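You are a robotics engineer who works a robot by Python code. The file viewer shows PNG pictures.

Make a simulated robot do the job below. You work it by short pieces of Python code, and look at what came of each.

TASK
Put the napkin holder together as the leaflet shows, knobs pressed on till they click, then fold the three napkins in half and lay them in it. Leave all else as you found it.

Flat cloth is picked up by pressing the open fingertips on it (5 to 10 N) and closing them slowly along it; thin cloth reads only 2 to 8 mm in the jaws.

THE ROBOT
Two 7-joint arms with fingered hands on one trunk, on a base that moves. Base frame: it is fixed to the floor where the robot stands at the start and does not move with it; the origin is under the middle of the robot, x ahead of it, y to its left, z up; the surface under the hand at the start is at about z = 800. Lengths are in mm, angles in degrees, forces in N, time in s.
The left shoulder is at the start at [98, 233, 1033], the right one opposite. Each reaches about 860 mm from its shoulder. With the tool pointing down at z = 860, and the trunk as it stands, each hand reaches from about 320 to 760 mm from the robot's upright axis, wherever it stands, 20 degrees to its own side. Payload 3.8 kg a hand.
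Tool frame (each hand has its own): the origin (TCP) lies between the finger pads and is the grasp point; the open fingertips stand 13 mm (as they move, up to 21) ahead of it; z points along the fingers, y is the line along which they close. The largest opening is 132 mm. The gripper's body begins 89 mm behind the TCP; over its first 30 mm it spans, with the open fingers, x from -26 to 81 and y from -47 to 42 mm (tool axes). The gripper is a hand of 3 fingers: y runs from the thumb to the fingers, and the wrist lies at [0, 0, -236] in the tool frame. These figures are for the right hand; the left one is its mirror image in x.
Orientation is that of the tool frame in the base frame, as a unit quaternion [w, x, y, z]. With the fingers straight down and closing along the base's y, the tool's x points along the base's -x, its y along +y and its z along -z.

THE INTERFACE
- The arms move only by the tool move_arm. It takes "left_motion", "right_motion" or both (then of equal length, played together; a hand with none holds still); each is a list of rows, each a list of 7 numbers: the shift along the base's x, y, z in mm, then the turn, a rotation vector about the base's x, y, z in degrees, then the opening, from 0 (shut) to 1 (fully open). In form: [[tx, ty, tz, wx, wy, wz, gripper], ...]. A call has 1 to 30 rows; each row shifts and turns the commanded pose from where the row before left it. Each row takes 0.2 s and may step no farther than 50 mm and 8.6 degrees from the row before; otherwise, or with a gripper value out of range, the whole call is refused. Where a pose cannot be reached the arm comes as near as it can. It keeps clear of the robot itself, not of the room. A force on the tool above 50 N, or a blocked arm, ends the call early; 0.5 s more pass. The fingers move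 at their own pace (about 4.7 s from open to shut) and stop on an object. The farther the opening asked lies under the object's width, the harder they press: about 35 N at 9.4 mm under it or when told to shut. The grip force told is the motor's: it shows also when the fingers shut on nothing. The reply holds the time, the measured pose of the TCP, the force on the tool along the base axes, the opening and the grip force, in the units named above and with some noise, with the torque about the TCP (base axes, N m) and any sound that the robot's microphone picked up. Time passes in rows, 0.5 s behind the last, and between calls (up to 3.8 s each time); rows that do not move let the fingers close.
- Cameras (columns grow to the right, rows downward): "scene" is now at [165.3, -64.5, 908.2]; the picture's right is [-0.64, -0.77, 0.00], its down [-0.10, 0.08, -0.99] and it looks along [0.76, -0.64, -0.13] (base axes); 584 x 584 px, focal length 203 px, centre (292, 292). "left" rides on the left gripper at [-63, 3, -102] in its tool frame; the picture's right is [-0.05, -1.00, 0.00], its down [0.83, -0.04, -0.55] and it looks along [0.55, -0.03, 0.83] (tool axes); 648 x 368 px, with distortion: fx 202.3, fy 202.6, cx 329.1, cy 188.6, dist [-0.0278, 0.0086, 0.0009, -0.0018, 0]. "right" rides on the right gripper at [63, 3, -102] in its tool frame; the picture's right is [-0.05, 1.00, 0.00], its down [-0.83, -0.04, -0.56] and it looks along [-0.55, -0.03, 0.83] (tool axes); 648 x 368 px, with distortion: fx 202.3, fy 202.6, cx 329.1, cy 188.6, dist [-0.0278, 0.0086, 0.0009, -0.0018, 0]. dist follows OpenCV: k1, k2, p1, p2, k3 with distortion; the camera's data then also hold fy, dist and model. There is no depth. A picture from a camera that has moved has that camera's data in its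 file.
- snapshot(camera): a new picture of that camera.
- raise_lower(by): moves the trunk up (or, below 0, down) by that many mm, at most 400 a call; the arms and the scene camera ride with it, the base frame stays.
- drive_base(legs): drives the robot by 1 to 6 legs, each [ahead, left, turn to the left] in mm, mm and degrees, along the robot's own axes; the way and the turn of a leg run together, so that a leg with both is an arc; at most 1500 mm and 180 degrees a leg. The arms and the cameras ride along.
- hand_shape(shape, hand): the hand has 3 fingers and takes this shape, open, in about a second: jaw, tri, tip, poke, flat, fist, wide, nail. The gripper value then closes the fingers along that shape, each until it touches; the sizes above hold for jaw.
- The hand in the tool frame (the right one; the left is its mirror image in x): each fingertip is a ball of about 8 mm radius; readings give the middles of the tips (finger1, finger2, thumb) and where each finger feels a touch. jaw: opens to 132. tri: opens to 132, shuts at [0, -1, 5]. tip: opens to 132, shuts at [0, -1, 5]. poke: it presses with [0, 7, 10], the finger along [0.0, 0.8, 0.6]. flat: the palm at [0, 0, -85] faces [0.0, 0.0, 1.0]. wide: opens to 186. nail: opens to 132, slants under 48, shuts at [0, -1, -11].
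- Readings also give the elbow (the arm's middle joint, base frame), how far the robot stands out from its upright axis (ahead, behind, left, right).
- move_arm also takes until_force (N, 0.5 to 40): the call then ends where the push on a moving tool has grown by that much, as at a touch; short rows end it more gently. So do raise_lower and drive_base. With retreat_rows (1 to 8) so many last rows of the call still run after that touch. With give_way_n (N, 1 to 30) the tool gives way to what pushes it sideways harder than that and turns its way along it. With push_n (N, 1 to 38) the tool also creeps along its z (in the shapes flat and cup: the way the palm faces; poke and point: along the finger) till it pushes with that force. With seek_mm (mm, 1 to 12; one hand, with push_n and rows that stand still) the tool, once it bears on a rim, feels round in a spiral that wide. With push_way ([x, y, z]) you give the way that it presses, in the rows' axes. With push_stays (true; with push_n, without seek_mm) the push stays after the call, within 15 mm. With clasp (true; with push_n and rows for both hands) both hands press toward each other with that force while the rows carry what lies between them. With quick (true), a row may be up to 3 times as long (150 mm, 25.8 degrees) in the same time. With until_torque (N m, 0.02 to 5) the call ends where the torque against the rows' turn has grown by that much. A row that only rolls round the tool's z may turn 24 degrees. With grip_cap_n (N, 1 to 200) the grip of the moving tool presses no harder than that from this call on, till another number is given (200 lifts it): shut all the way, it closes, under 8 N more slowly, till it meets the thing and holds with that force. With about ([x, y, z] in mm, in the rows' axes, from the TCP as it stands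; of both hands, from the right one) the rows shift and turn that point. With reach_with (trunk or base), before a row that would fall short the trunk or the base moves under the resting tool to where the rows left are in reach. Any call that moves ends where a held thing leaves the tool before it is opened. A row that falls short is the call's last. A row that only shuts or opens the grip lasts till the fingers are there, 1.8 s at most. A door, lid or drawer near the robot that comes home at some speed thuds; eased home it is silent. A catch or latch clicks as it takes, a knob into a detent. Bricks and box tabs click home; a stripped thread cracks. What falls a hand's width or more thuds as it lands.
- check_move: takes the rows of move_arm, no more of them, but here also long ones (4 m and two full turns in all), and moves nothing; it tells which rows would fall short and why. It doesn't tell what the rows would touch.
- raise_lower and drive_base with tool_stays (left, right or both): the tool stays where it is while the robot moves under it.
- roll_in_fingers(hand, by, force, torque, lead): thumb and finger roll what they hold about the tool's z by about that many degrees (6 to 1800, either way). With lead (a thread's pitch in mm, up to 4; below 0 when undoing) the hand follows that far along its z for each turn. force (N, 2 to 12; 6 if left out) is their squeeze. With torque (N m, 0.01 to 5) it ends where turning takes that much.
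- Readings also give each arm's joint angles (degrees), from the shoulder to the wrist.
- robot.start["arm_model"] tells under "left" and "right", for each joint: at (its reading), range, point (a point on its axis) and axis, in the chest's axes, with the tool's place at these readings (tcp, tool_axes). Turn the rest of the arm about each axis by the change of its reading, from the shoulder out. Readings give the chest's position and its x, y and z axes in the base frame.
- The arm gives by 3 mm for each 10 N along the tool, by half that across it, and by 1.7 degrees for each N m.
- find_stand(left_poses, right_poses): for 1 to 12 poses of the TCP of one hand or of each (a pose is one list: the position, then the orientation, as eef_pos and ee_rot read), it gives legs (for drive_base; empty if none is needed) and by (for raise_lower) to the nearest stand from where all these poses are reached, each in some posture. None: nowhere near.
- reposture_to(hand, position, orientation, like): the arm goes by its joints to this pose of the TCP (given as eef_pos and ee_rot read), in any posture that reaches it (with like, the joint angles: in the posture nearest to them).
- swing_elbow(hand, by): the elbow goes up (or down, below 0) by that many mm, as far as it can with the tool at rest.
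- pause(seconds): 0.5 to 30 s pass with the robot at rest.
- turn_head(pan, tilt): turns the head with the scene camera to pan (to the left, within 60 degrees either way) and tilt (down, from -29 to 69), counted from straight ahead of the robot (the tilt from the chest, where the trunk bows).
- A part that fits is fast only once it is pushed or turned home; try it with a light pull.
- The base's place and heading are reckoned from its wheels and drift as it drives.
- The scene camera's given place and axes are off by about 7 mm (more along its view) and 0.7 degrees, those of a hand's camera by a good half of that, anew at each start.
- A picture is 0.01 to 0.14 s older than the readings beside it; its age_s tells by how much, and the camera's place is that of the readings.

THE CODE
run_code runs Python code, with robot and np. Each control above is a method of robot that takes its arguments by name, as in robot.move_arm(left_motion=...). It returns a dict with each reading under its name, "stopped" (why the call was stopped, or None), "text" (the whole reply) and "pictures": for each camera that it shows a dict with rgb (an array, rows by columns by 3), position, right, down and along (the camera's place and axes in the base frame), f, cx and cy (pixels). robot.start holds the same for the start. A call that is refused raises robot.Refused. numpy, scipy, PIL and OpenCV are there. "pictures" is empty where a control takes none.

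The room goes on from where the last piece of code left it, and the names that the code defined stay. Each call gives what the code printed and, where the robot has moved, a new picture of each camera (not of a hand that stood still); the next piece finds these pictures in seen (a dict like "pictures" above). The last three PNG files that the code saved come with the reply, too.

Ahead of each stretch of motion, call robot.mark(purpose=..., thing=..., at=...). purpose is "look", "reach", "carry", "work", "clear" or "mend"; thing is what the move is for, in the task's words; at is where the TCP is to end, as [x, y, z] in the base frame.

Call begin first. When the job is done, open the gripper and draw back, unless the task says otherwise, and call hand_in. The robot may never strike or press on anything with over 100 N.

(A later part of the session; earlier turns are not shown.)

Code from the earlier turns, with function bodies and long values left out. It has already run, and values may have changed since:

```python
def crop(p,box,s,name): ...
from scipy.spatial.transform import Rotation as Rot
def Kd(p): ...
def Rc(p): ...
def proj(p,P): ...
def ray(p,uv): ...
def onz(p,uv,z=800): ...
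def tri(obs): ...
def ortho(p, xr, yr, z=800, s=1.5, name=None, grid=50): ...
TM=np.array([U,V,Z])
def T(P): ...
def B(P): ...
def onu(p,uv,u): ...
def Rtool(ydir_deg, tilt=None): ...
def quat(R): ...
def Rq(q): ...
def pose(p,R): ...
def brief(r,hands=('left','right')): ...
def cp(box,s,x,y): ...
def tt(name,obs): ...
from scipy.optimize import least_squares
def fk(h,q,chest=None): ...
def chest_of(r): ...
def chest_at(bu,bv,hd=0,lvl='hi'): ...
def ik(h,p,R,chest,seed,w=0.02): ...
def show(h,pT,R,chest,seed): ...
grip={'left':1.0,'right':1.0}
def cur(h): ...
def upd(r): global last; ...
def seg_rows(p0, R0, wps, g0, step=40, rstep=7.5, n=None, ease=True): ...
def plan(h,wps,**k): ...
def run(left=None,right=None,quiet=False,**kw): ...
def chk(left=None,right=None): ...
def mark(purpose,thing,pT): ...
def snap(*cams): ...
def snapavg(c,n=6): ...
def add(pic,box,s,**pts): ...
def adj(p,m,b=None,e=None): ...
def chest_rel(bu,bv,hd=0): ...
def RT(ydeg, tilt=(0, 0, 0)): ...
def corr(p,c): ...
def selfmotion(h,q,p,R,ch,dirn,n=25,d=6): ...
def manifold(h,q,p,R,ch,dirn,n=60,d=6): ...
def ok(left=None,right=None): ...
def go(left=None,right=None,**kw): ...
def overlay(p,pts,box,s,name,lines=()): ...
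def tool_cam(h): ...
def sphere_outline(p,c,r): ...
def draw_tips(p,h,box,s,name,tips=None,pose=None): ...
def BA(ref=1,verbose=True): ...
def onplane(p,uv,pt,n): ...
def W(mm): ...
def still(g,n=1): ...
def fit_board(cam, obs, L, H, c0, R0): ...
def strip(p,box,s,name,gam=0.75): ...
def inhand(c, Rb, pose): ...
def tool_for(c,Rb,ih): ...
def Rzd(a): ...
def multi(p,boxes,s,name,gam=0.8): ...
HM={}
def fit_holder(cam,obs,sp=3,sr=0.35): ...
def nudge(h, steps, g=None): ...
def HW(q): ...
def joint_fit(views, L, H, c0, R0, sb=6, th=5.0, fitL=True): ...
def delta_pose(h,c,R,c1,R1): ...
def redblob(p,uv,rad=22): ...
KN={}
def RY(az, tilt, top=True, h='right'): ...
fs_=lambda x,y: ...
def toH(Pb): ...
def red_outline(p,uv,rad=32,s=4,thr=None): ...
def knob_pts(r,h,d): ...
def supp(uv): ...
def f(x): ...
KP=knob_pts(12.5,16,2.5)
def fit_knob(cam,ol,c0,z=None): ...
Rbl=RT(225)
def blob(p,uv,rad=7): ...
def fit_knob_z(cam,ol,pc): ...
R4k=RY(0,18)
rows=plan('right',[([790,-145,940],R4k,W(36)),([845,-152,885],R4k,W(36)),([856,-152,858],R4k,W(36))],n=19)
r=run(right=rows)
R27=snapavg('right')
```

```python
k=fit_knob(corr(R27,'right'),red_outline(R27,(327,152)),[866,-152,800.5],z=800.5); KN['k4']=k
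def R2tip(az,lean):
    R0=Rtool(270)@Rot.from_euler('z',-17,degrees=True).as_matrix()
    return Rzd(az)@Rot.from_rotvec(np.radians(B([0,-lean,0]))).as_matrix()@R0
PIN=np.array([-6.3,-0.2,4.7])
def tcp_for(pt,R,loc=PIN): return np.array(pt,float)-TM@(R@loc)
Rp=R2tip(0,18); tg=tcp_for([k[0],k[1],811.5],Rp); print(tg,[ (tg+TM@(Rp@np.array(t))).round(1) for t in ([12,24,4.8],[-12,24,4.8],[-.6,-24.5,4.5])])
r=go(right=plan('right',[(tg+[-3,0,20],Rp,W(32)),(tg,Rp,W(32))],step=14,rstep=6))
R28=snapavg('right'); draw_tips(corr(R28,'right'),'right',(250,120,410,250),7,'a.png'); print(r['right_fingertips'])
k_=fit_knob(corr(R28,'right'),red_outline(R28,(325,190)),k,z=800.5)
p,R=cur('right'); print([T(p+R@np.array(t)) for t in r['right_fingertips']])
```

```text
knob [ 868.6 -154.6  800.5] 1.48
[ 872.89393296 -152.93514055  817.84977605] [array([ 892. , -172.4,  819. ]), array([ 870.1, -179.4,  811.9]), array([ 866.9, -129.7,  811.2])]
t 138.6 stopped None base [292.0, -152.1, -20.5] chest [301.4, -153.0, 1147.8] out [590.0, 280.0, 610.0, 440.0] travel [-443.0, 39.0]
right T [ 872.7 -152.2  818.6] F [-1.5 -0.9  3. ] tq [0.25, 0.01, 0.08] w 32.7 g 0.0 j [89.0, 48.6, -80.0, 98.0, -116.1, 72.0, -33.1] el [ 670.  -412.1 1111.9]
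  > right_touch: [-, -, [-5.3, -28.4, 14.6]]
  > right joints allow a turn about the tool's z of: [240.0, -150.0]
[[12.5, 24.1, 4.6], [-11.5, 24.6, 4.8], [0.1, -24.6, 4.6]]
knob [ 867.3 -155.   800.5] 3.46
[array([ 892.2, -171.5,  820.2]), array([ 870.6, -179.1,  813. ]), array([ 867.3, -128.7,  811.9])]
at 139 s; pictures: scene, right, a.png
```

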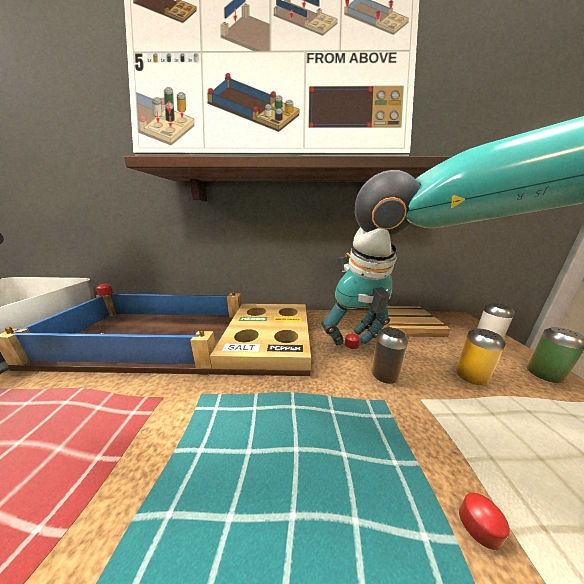

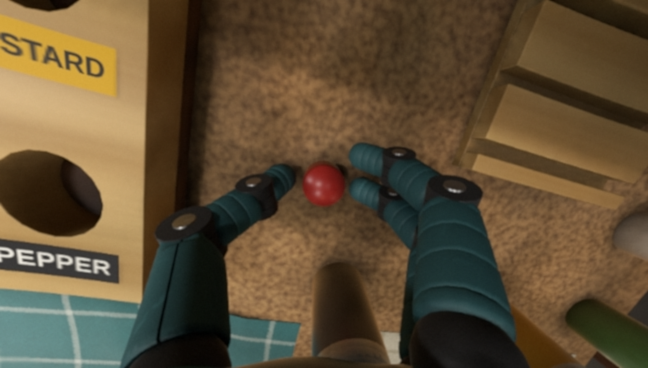

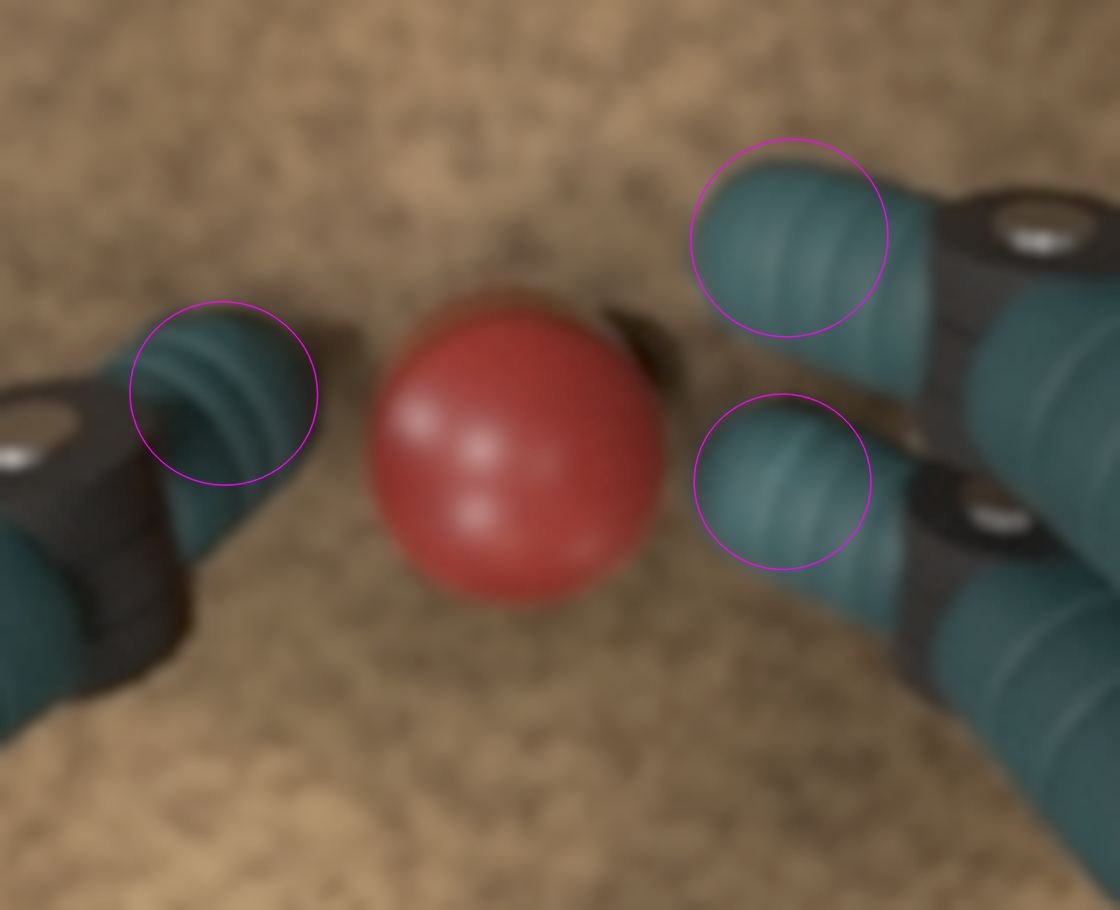

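```python
print(T(onz(corr(R28,'right'),cp((250,120),7,517,457),817)))
r=run(right=nudge('right',[(-1.1,-0.6,1.8)],g=W(32))+still(W(18.5),3),grip_cap_n=200); print(r['right_fingertips'])
R29=snapavg('right'); draw_tips(corr(R29,'right'),'right',(250,120,410,250),7,'a.png')
```

```text
[ 868.5 -154.5  817. ]
t 140.3 stopped None base [292.0, -152.1, -20.5] chest [301.5, -153.2, 1147.7] out [590.0, 280.0, 610.0, 440.0] travel [-443.0, 39.0]
right T [ 871.8 -153.6  819.8] F [ 0.3 -1.1  1.2] tq [0.17, 0.01, 0.04] w 19.6 g 4.5 j [89.0, 48.9, -79.9, 98.5, -116.1, 72.2, -32.9] el [ 669.6 -413.2 1113. ]
  > left_mean force: [0.14, 0.01, 0.09]
  > right_mean force: [-0.3, -1.07, 0.9]
  > right_touch: [[6.5, 9.0, 3.5], [-10.0, 13.4, 5.9], [-2.1, -10.8, 4.5]]
  > right joints allow a turn about the tool's z of: [240.0, -150.0]
[[11.9, 13.0, 4.2], [-11.3, 18.9, 5.4], [-1.0, -16.4, 2.9]]
at 140 s; pictures: scene, right, a.png
```

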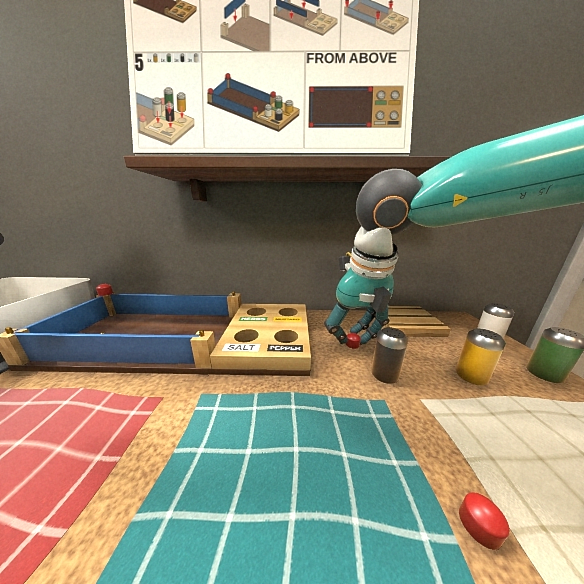

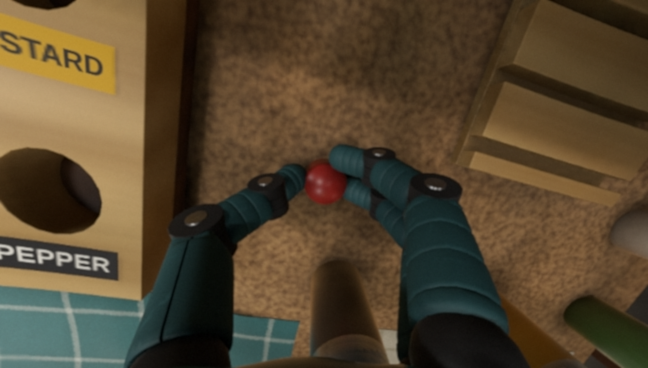

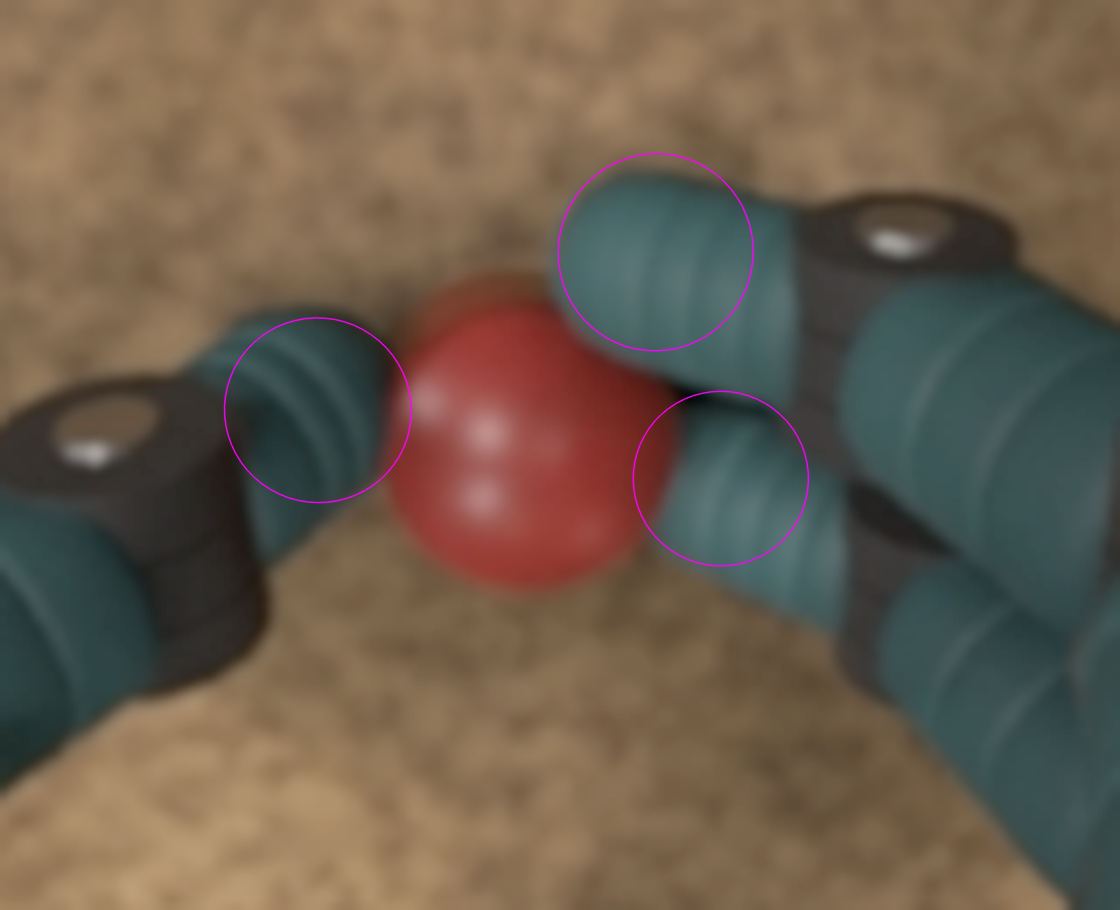

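```python
Rp2=R2tip(10,18)
tg=tcp_for([798.5,92.5,862.7+22+12],Rp2)
mark('carry','knob',tg)
r=go(right=plan('right',[([868,-152,860],Rp,None),([850,-120,915],Rp,None),([805,50,915],Rp2,None),(tg,Rp2,None)],step=38)); print(r['right_fingertips'])
R30=snapavg('right');S30=snapavg('scene'); fr=multi(R30,[(270,120,390,240)],9,'a.png'); crop(S30,(160,285,260,385),10,'b.png')
```

```text
t 142.8 stopped None base [292.0, -152.1, -20.5] chest [301.7, -153.3, 1147.3] out [520.0, 280.0, 610.0, 310.0] travel [-443.0, 39.0]
right T [802.1  95.6 902.7] F [ 0.  -0.9  0.5] tq [0.15, -0.01, 0.05] w 18.8 g 1.3 j [105.9, 16.6, -77.3, 84.4, -109.1, 82.7, -25.5] el [ 699.2 -215.5 1148. ]
  > right_touch: [-, [-9.7, 10.7, 6.4], [-2.8, -12.9, 5.3]]
  > right joints allow a turn about the tool's z of: [230.0, -150.0]
[[12.2, 15.9, 5.0], [-12.6, 18.1, 6.8], [0.7, -19.7, 4.7]]
at 143 s; pictures: scene, right, a.png, b.png
```

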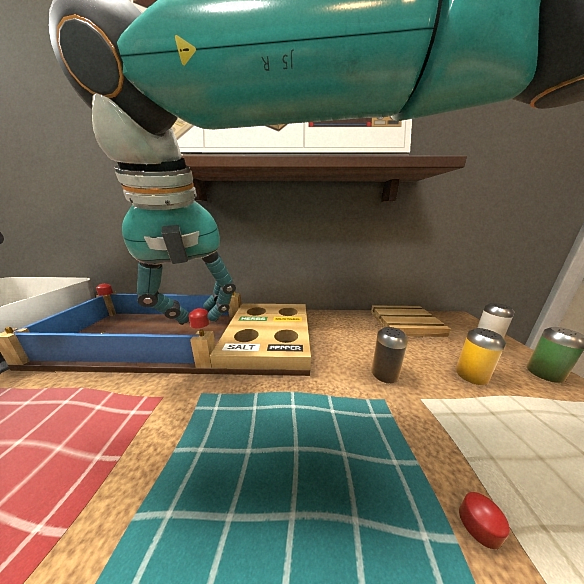

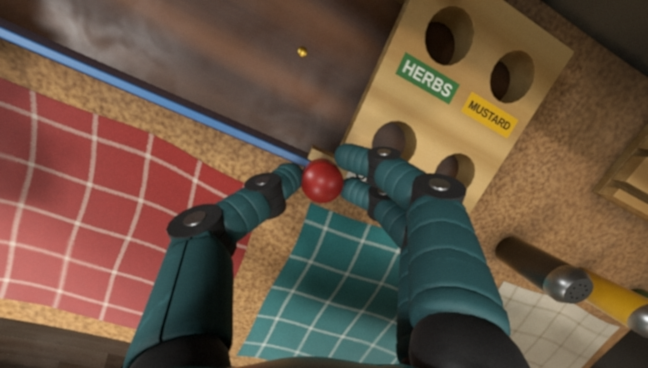

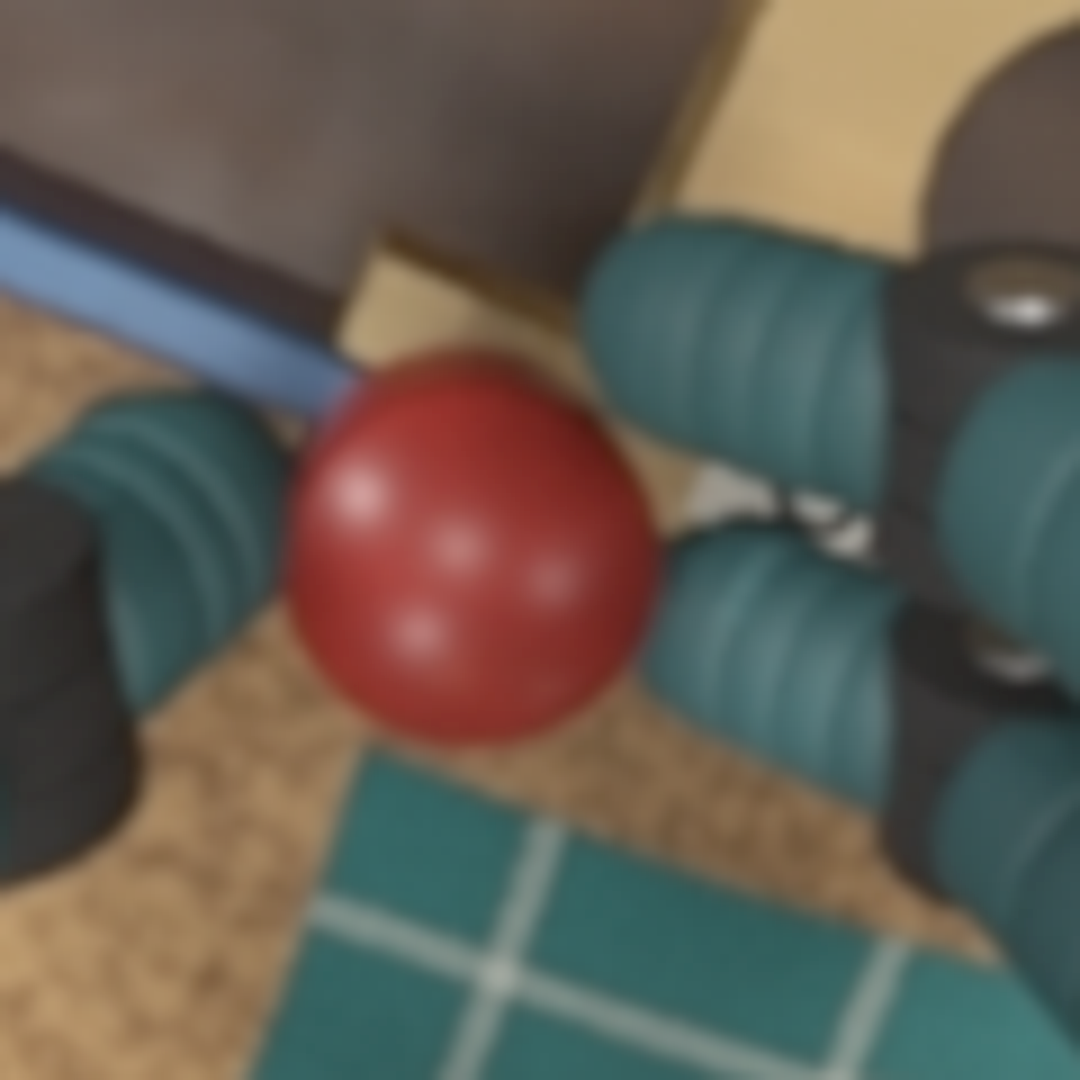

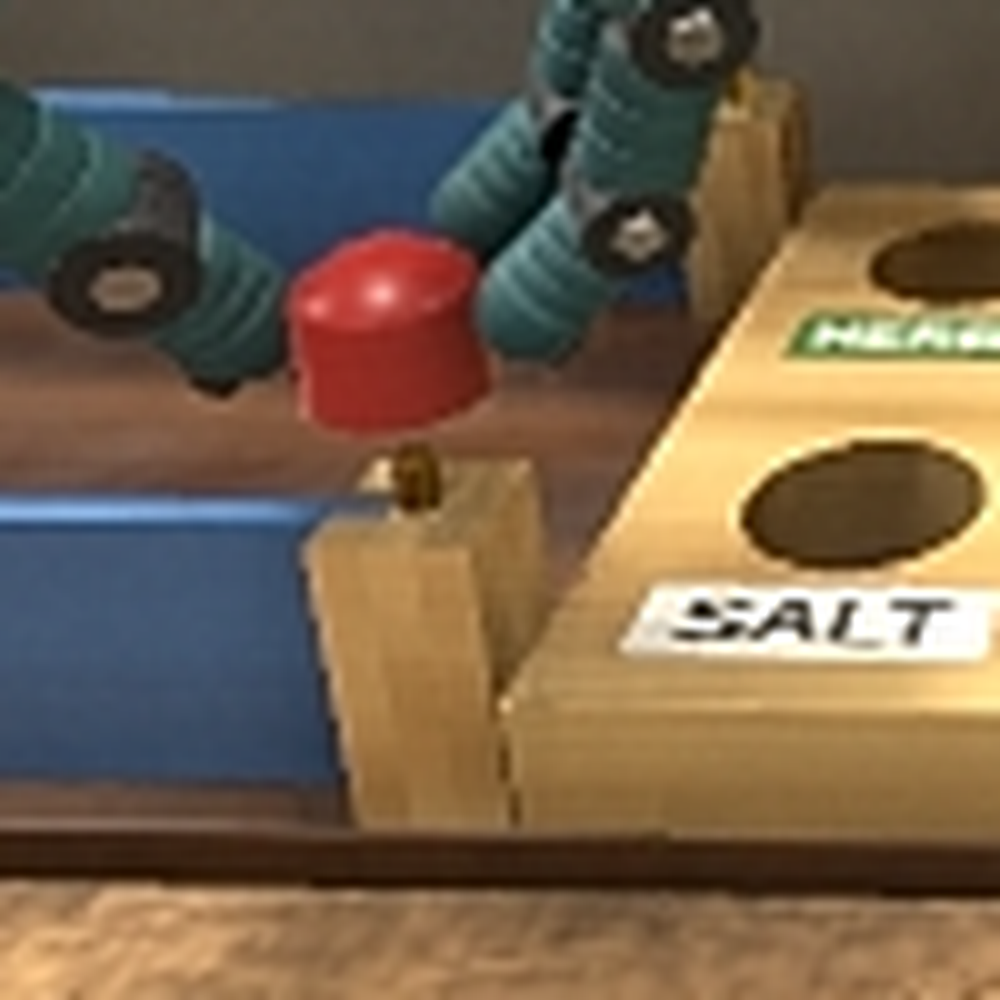

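```python
def register(cam,obs,sp=3,sr=.35):
    def f(x):
        cm=adj(cam,np.zeros(6),None,x)
        return np.r_[np.concatenate([proj(cm,B(HW(HM[k])))-uv for k,uv in obs.items()])/.35,x[:3]/sp,x[3:]/sr]
    s=least_squares(f,np.zeros(6),loss='soft_l1',f_scale=2); print('reg',T(s.x[:3]),s.x[3:].round(2),dict(zip(obs,(s.fun[:-6]*.35).reshape(-1,2).round(1).tolist())))
    return adj(cam,np.zeros(6),None,s.x)
def fit_knob2(views,c0,z=None):
    def f(x):
        R=Rot.from_rotvec(np.radians([x[3],x[4],0])).as_matrix(); P_=B(HW(KP@R.T+x[:3]))
        return np.r_[np.concatenate([(supp(proj(c,P_))-supp(o))/.4 for c,o in views]),x[3:5]/5,0 if z is None else (x[2]-z)/1.5]
    s=least_squares(f,np.r_[c0,0,0],loss='soft_l1',f_scale=1.5); print('knob bottom centre (holder axes)',s.x.round(1),(np.abs(s.fun[:-3]).mean()*.4).round(2)); return s.x
fs_=lambda x,y:cp((160,285),10,x,y)
cr=register(corr(R30,'right'),dict(FR_bl=fr(382,250),FR_sb=fr(336,350),screwR=blob(R30,(302,51)),hH=(449,36),hM=(512,76.5)))
cs=register(corr(S30,'scene'),dict(FR_fl=fs_(303,545),FR_fr=fs_(470,548),FR_br=fs_(538,460),hS=fs_(863,504),BR_br=fs_(803,85)))
x=fit_knob2([(cr,red_outline(R30,(322,180))),(cs,red_outline(S30,(199,318),thr=.42))],[0,0,22])
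```

```text
reg [-2.9 -1.2 -1.8] [0.45 0.23 0.33] {'FR_bl': [0.1, 0.2], 'FR_sb': [0.6, -0.3], 'screwR': [-0.6, 0.1], 'hH': [-0.3, -0.4], 'hM': [0.2, 0.6]}
reg [ 1.2  0.5 -0.1] [ 0.1  -0.08 -0.31] {'FR_fl': [0.1, 0.1], 'FR_fr': [0.2, -0.0], 'FR_br': [-0.2, -0.1], 'hS': [-0.4, 0.1], 'BR_br': [0.4, -0.1]}
knob bottom centre (holder axes) [-2.4 -0.9 20.5  0.8  2.8] 0.39
at 143 s; pictures: none, as the robot has not moved
```

```python
mark('work','knob',T(cur('right')[0])+[2.4,.9,-17])
r=run(right=nudge('right',[(2.4,0.9,-5),(0,0,-4),(0,0,-3),(0,0,-3),(0,0,-2)]),until_force=3); print(r['right_fingertips'])
R31=snapavg('right');S31=snapavg('scene'); fr=multi(R31,[(270,120,390,240)],7,'a.png'); crop(S31,(160,285,260,385),8,'b.png')
x=fit_knob2([(register(corr(R31,'right'),dict(screwR=blob(R31,proj(corr(R31,'right'),B(HW(HM['screwR'])+[3,1,2])),9))),red_outline(R31,(322,182))),(cs,red_outline(S31,(200,329),thr=.42))],[0,0,4])
```

```text
t 144.4 stopped stopped in row 5 (right hand): the force on the tool changed by as much as was asked; the commanded pose now lies on the row's line, as far along as the tool got base [292.0, -152.1, -20.5] chest [301.7, -153.3, 1147.3] out [520.0, 280.0, 610.0, 310.0] travel [-443.0, 39.0]
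right T [805.5  96.4 889.8] F [-0.2 -1.2  0.4] tq [0.18, -0.07, 0.06] w 18.6 g 1.2 j [104.8, 16.0, -78.2, 83.4, -110.0, 81.5, -25.9] el [ 698.8 -214.5 1141.1]
  > right_touch: [-, [-10.2, 12.0, 6.7], [-2.1, -12.7, 5.0]]
  > right joints allow a turn about the tool's z of: [230.0, -150.0]
  > stopped in row 5 (right hand): the force on the tool changed by as much as was asked; the commanded pose now lies on the row's line, as far along as the tool got
[[12.2, 14.2, 4.7], [-12.6, 18.1, 6.8], [0.8, -20.3, 4.7]]
reg [-4.2  0.5 -0.9] [0.08 0.16 0.04] {'screwR': [-0.0, 0.0]}
knob bottom centre (holder axes) [0.4 0.9 8.7 4.5 0.2] 0.49
at 144 s; pictures: scene, right, a.png, b.png
```

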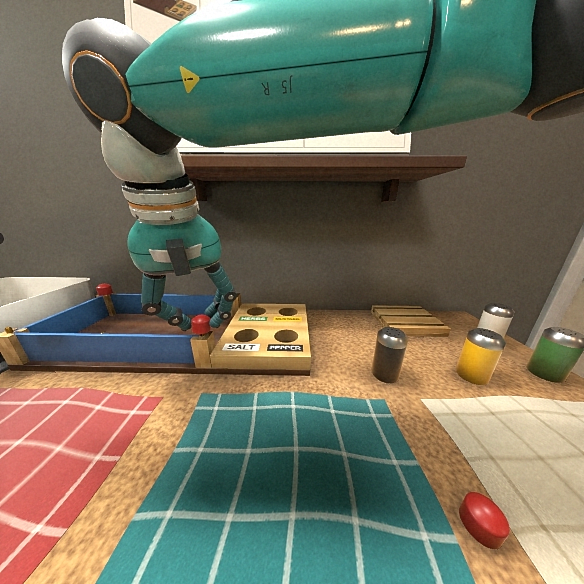

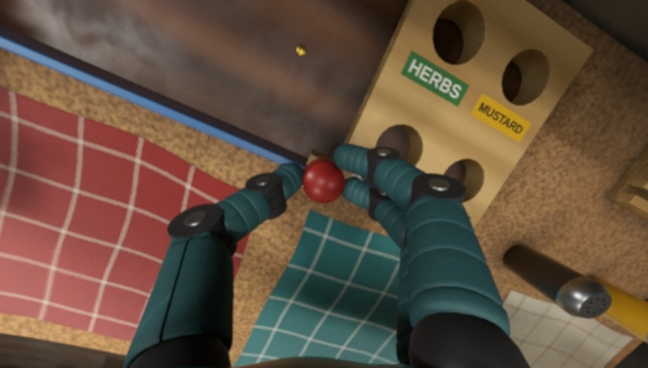

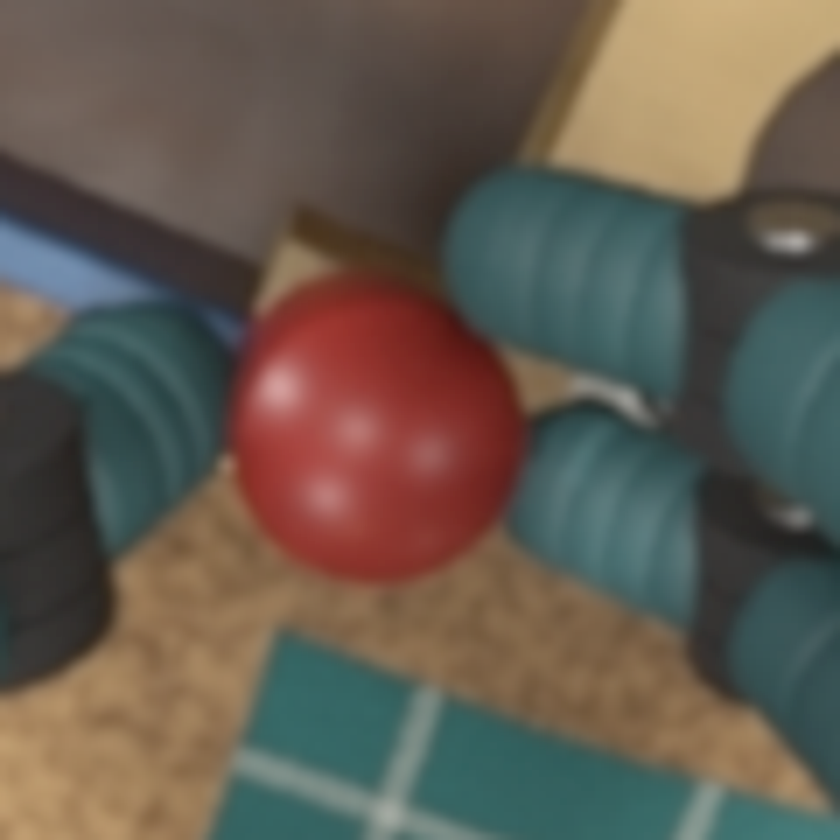

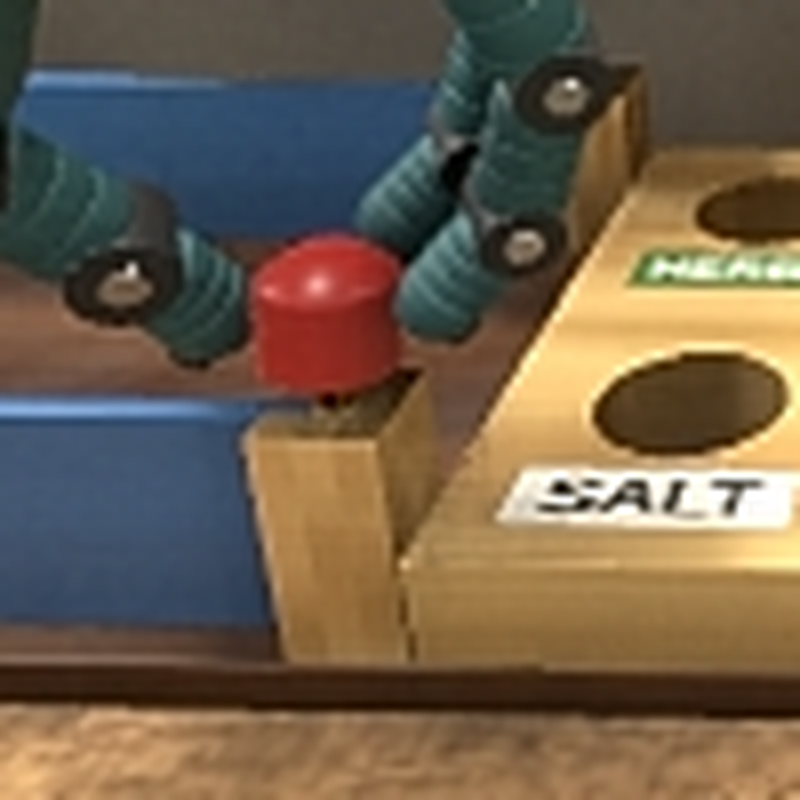

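```python
R31=snapavg('right',12);S31=snapavg('scene',12)
fr=multi(R31,[(290,135,360,210)],14,'a.png',gam=0.7); crop(S31,(180,305,225,350),20,'b.png')
cr=register(corr(R31,'right'),dict(FR_bl=cp((270,120),7,290,235),FR_sb=cp((270,120),7,252,315),screwR=blob(R31,(300,50),7),hH=(458.5,32),hM=(525.5,76.5)))
x=fit_knob2([(cr,red_outline(R31,(322,182))),(cs,red_outline(S31,(200,329),thr=.42))],[0,0,8])
for thr in (.28,.38): x=fit_knob2([(cr,red_outline(R31,(322,182),thr=thr)),(cs,red_outline(S31,(200,329),thr=thr+.06))],[0,0,8])
```

```text
reg [-3.  -1.8 -1.5] [0.59 0.21 0.24] {'FR_bl': [0.1, -0.0], 'FR_sb': [0.6, -0.1], 'screwR': [-0.8, -0.2], 'hH': [-0.3, 0.2], 'hM': [0.3, 0.2]}
knob bottom centre (holder axes) [ 1.  -0.2  8.4  5.1  0.9] 0.46
knob bottom centre (holder axes) [ 1.5  0.1  8.7  7.6 -2.9] 0.56
knob bottom centre (holder axes) [ 0.7 -0.6  8.   2.8  2.8] 0.55
at 144 s; pictures: a.png, b.png
```

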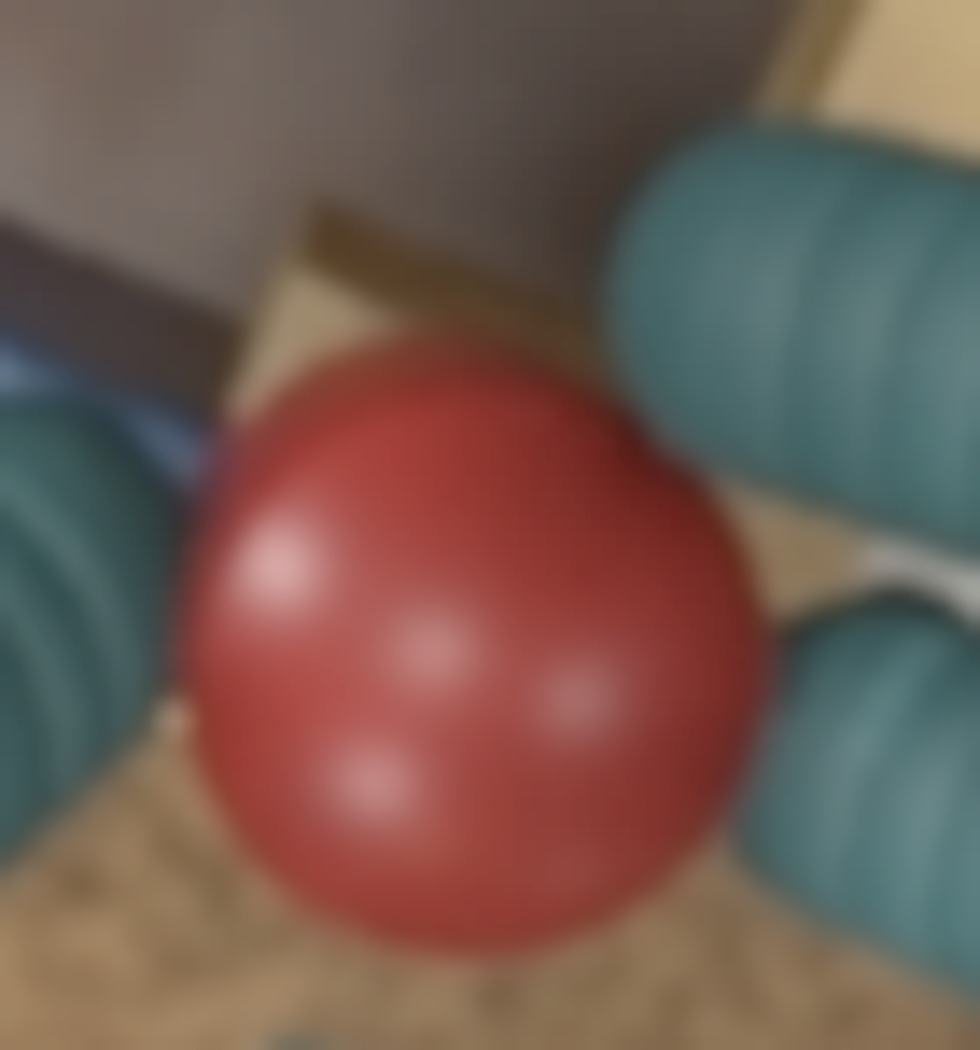

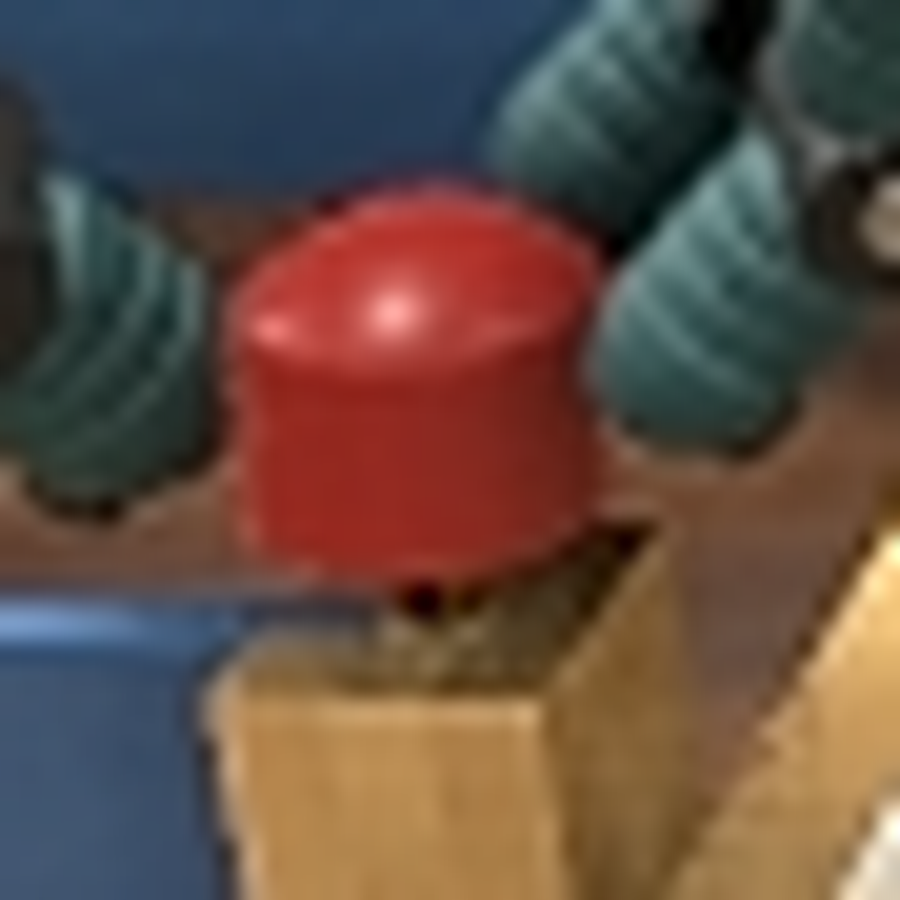

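```python
r=run(right=nudge('right',[(-0.7,0.3,0),(-0.6,0.2,-0.5),(0,0,-1.5),(0,0,-1.5),(0,0,-1)]),until_force=4); print(r['right_fingertips'])
R32=snapavg('right');S32=snapavg('scene')
fr=multi(R32,[(290,135,360,210)],10,'a.png',gam=0.7); crop(S32,(180,305,225,350),16,'b.png')
x=fit_knob2([(cs,red_outline(S32,(200,331),thr=.42))],[0,0,6])
```

```text
t 145.9 stopped None base [292.0, -152.1, -20.5] chest [301.7, -153.2, 1147.3] out [520.0, 280.0, 610.0, 310.0] travel [-443.0, 39.0]
right T [803.8  96.4 885.7] F [ 0.1 -1.   0.6] tq [0.16, -0.01, 0.05] w 19.4 g 2.8 j [104.5, 15.9, -78.5, 83.6, -110.4, 81.3, -25.5] el [ 698.9 -214.3 1138.9]
  > right_touch: [-, [-10.0, 11.4, 6.2], [-1.8, -11.9, 5.1]]
  > right joints allow a turn about the tool's z of: [230.0, -150.0]
[[12.2, 14.2, 4.7], [-12.6, 18.1, 6.8], [0.8, -20.3, 4.7]]
knob bottom centre (holder axes) [23.5 13.3 -7.8 11.3 -8.9] 0.13
at 146 s; pictures: scene, right, a.png, b.png
```

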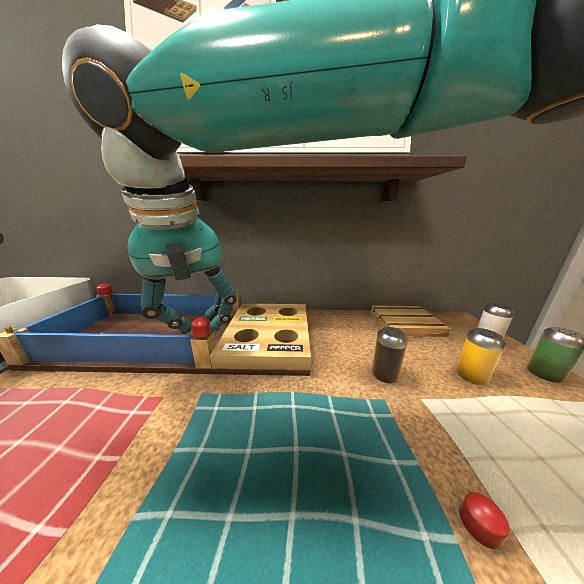

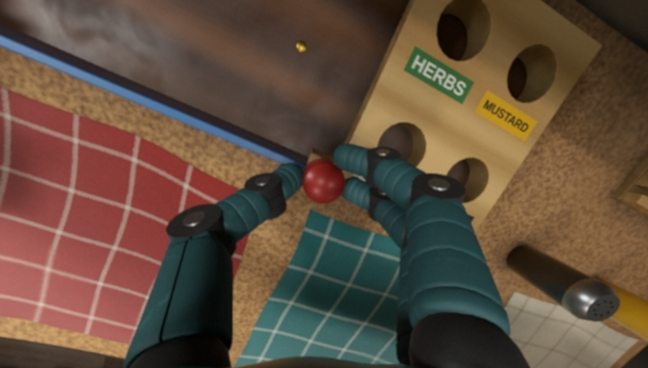

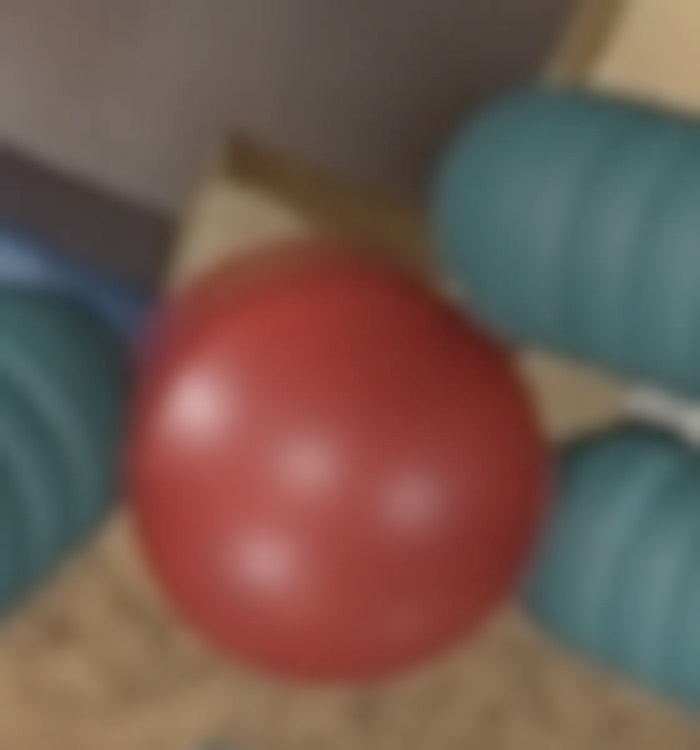

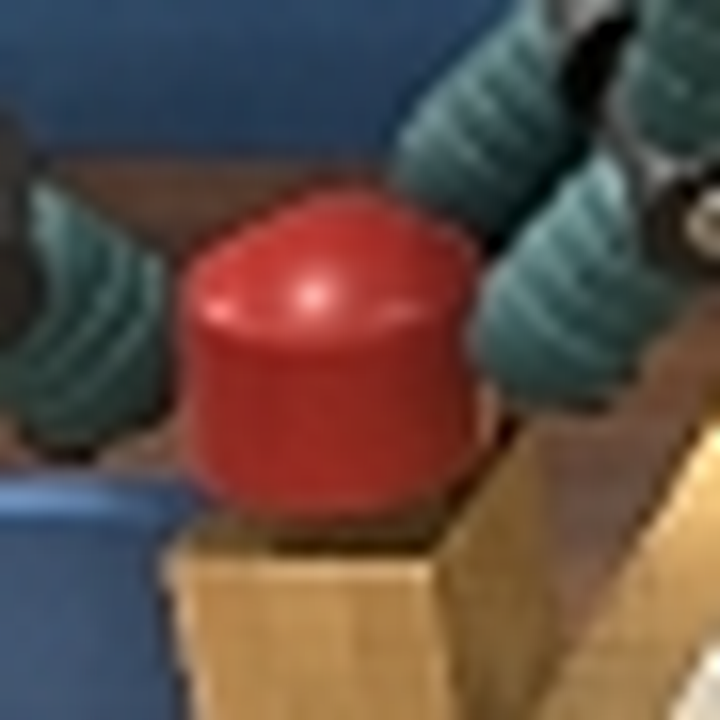

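```python
p,R=cur('right'); kc=(p+R@np.array([-5.9,-0.25,5.6]))@TM.T; print(kc)
Rv=Rtool(270+10-17)
mark('work','knob',[kc[0],kc[1],894])
r=run(right=still(W(28),2),quiet=True)
rows=plan('right',[([kc[0]+3,kc[1]+1,903],R2tip(10,12),W(28)),([kc[0],kc[1],908],Rv,0)],n=4)+still(0,5)
r=go(right=rows); print(r['right_fingertips'])
R33=snapavg('right');S33=snapavg('scene'); fr=multi(R33,[(280,120,370,220)],8,'a.png',gam=0.7); crop(S33,(170,290,235,355),12,'b.png')
```

```text
[800.44822448  94.34587431 878.59525079]
Traceback (most recent call last):
  File "code92", line 7, in <module>
    r=go(right=rows); print(r['right_fingertips'])
  File "code25", line 7, in go
    ok(left and left[:30],right and right[:30]); return run(left=left,right=right,**kw)
                                                        ~~~^^^^^^^^^^^^^^^^^^^^^^^^^^^^
  File "code12", line 32, in run
    r=upd(robot.move_arm(**{h+'_motion':x[i:i+30] for h,x in m.items()},**kw))
          ~~~~~~~~~~~~~~^^^^^^^^^^^^^^^^^^^^^^^^^^^^^^^^^^^^^^^^^^^^^^^^^^^^^
Refused: row 2 steps farther than a row can; nothing moved
at 147 s; pictures: scene, right
```

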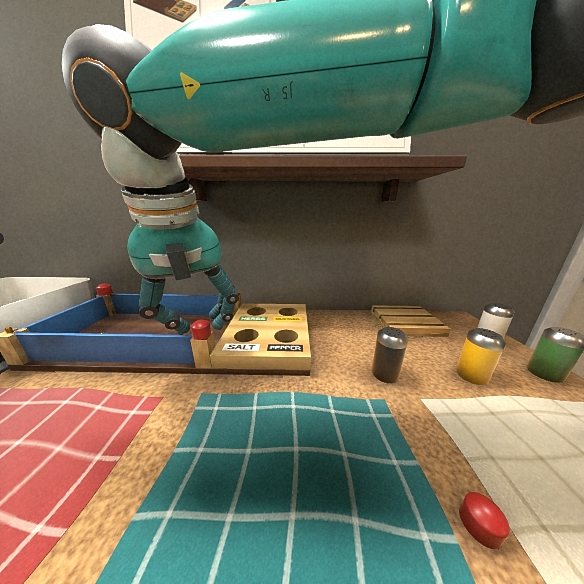

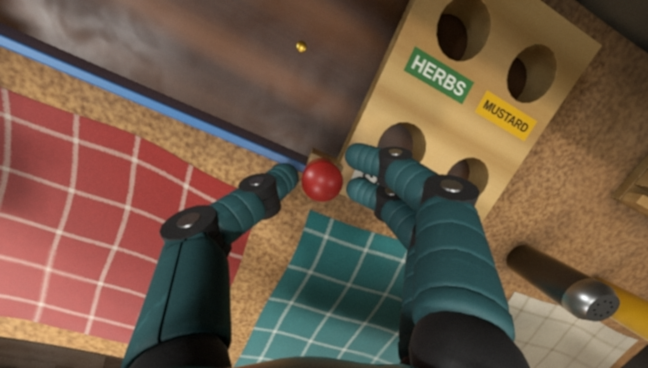

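```python
Rv=Rtool(297)
rows=plan('right',[([kc[0]+3,kc[1]+1,904],R2tip(10,12),W(28)),([kc[0],kc[1],908],Rv,0)],n=4)+still(0,4)
print([(round(np.linalg.norm(x[3:6]),1),round(x[2],1),round(x[6],2)) for x in rows])
r=go(right=rows); print(r['right_fingertips'])
R33=snapavg('right');S33=snapavg('scene'); fr=multi(R33,[(280,120,370,220)],8,'a.png',gam=0.7); crop(S33,(170,290,235,355),12,'b.png')
```

```text
[(np.float64(3.0), 9.0, 0.21), (np.float64(6.0), 10.1, 0.0), (np.float64(6.0), 2.0, 0.0), (np.float64(3.0), 1.0, 0.0), (np.float64(0.0), 0, 0.0), (np.float64(0.0), 0, 0.0), (np.float64(0.0), 0, 0.0), (np.float64(0.0), 0, 0.0)]
t 149.2 stopped None base [292.0, -152.1, -20.5] chest [301.7, -153.3, 1147.3] out [560.0, 280.0, 610.0, 310.0] travel [-443.0, 39.0]
right T [799.7  94.9 907.4] F [ 0.3 -0.5  0. ] tq [0.1, 0.02, -0.01] w 0.0 g 2.9 j [106.5, 10.9, -72.5, 63.8, -93.1, 90.0, -42.3] el [ 691.8 -184.  1146. ]
  > left_mean force: [0.28, 0.09, -0.09]
  > right_mean force: [-0.01, -0.41, -0.03]
  > right joints allow a turn about the tool's z of: [210.0, -130.0]
[[12.5, 3.3, 4.6], [-11.6, 5.9, 3.4], [-0.1, -3.3, 3.5]]
at 149 s; pictures: scene, right, a.png, b.png
```

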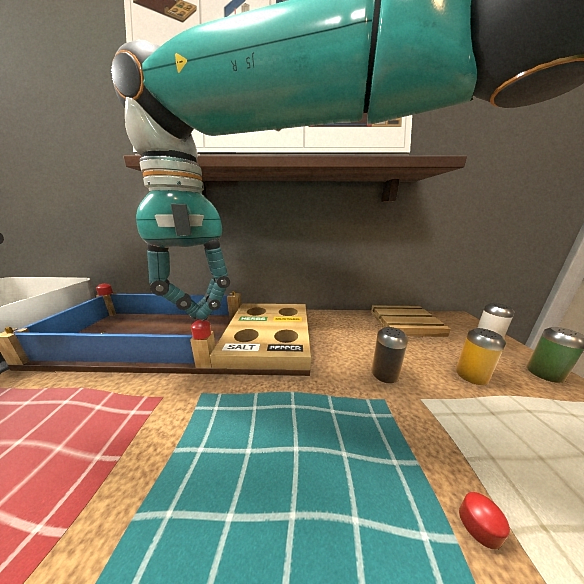

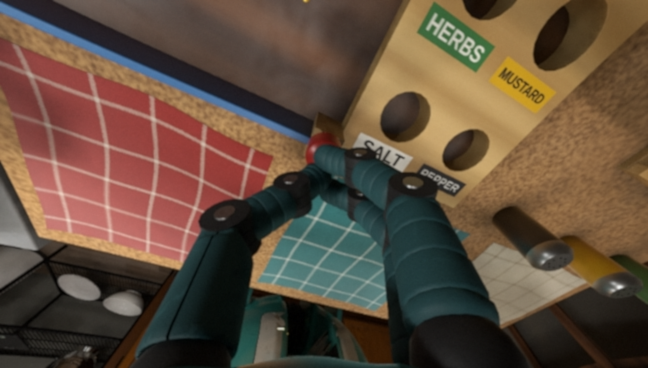

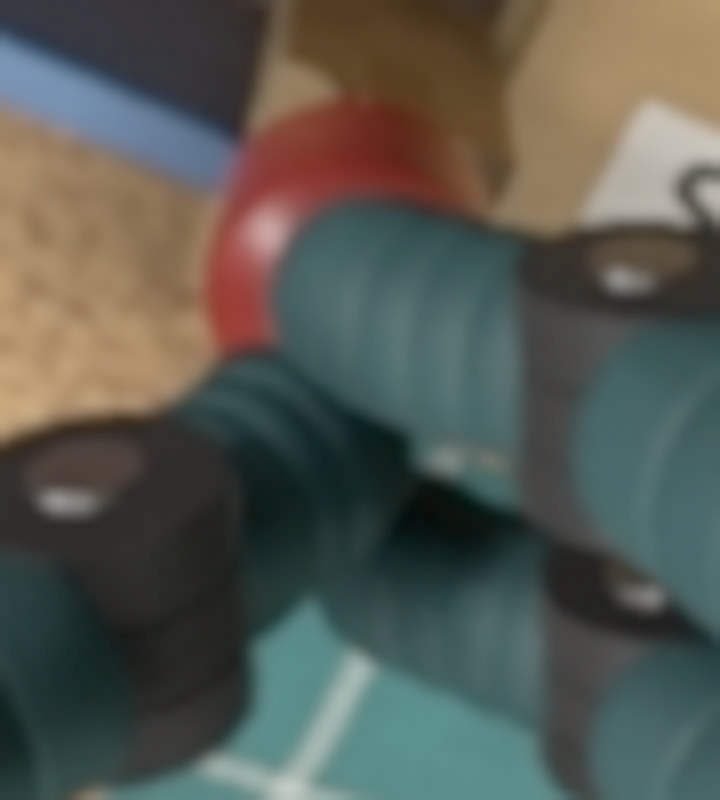

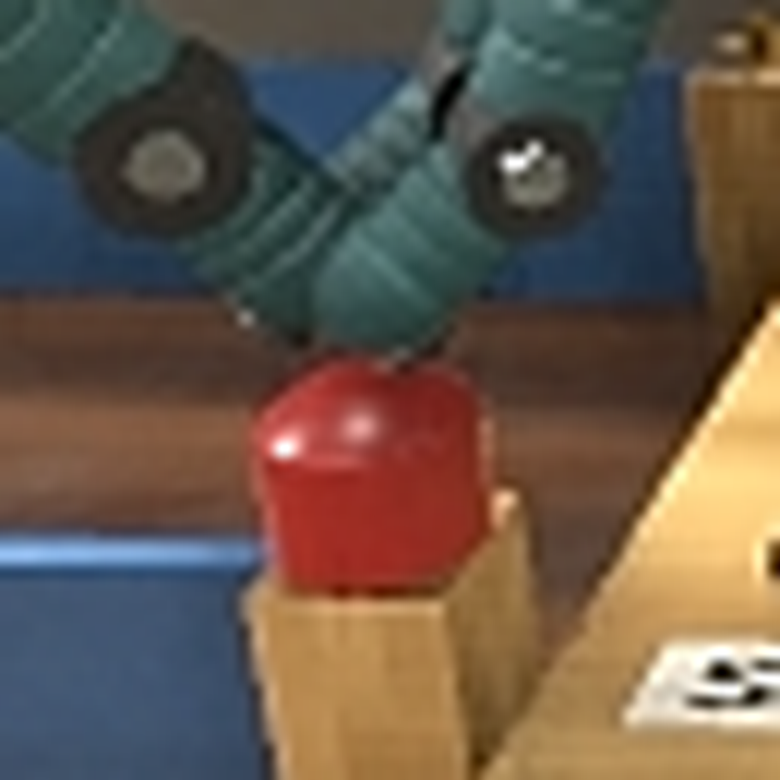

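```python
r=run(right=nudge('right',[(0,0,-4),(0,0,-3)],g=0)+still(0,11),push_n=35); print(r['right_fingertips'])
```

```text
t 152.3 stopped None base [292.0, -152.1, -20.5] chest [299.5, -152.2, 1147.7] out [550.0, 280.0, 610.0, 310.0] travel [-443.0, 39.0]
right T [796.8 101.3 888.2] F [-5.   7.7 34. ] tq [-0.15, -0.02, 0.01] w 55.3 g 35.5 j [105.0, 9.6, -73.7, 63.0, -94.4, 87.7, -42.5] el [ 690.2 -179.4 1134.9]
  > left_mean force: [0.31, 0.07, -0.07]
  > right_mean force: [-2.22, 9.89, 29.78]
  > right joints allow a turn about the tool's z of: [220.0, -130.0]
  > heard: snap
[[11.6, -6.8, 0.4], [-13.0, -3.9, -0.4], [0.4, 4.7, -6.2]]
at 152 s; pictures: scene, right
```

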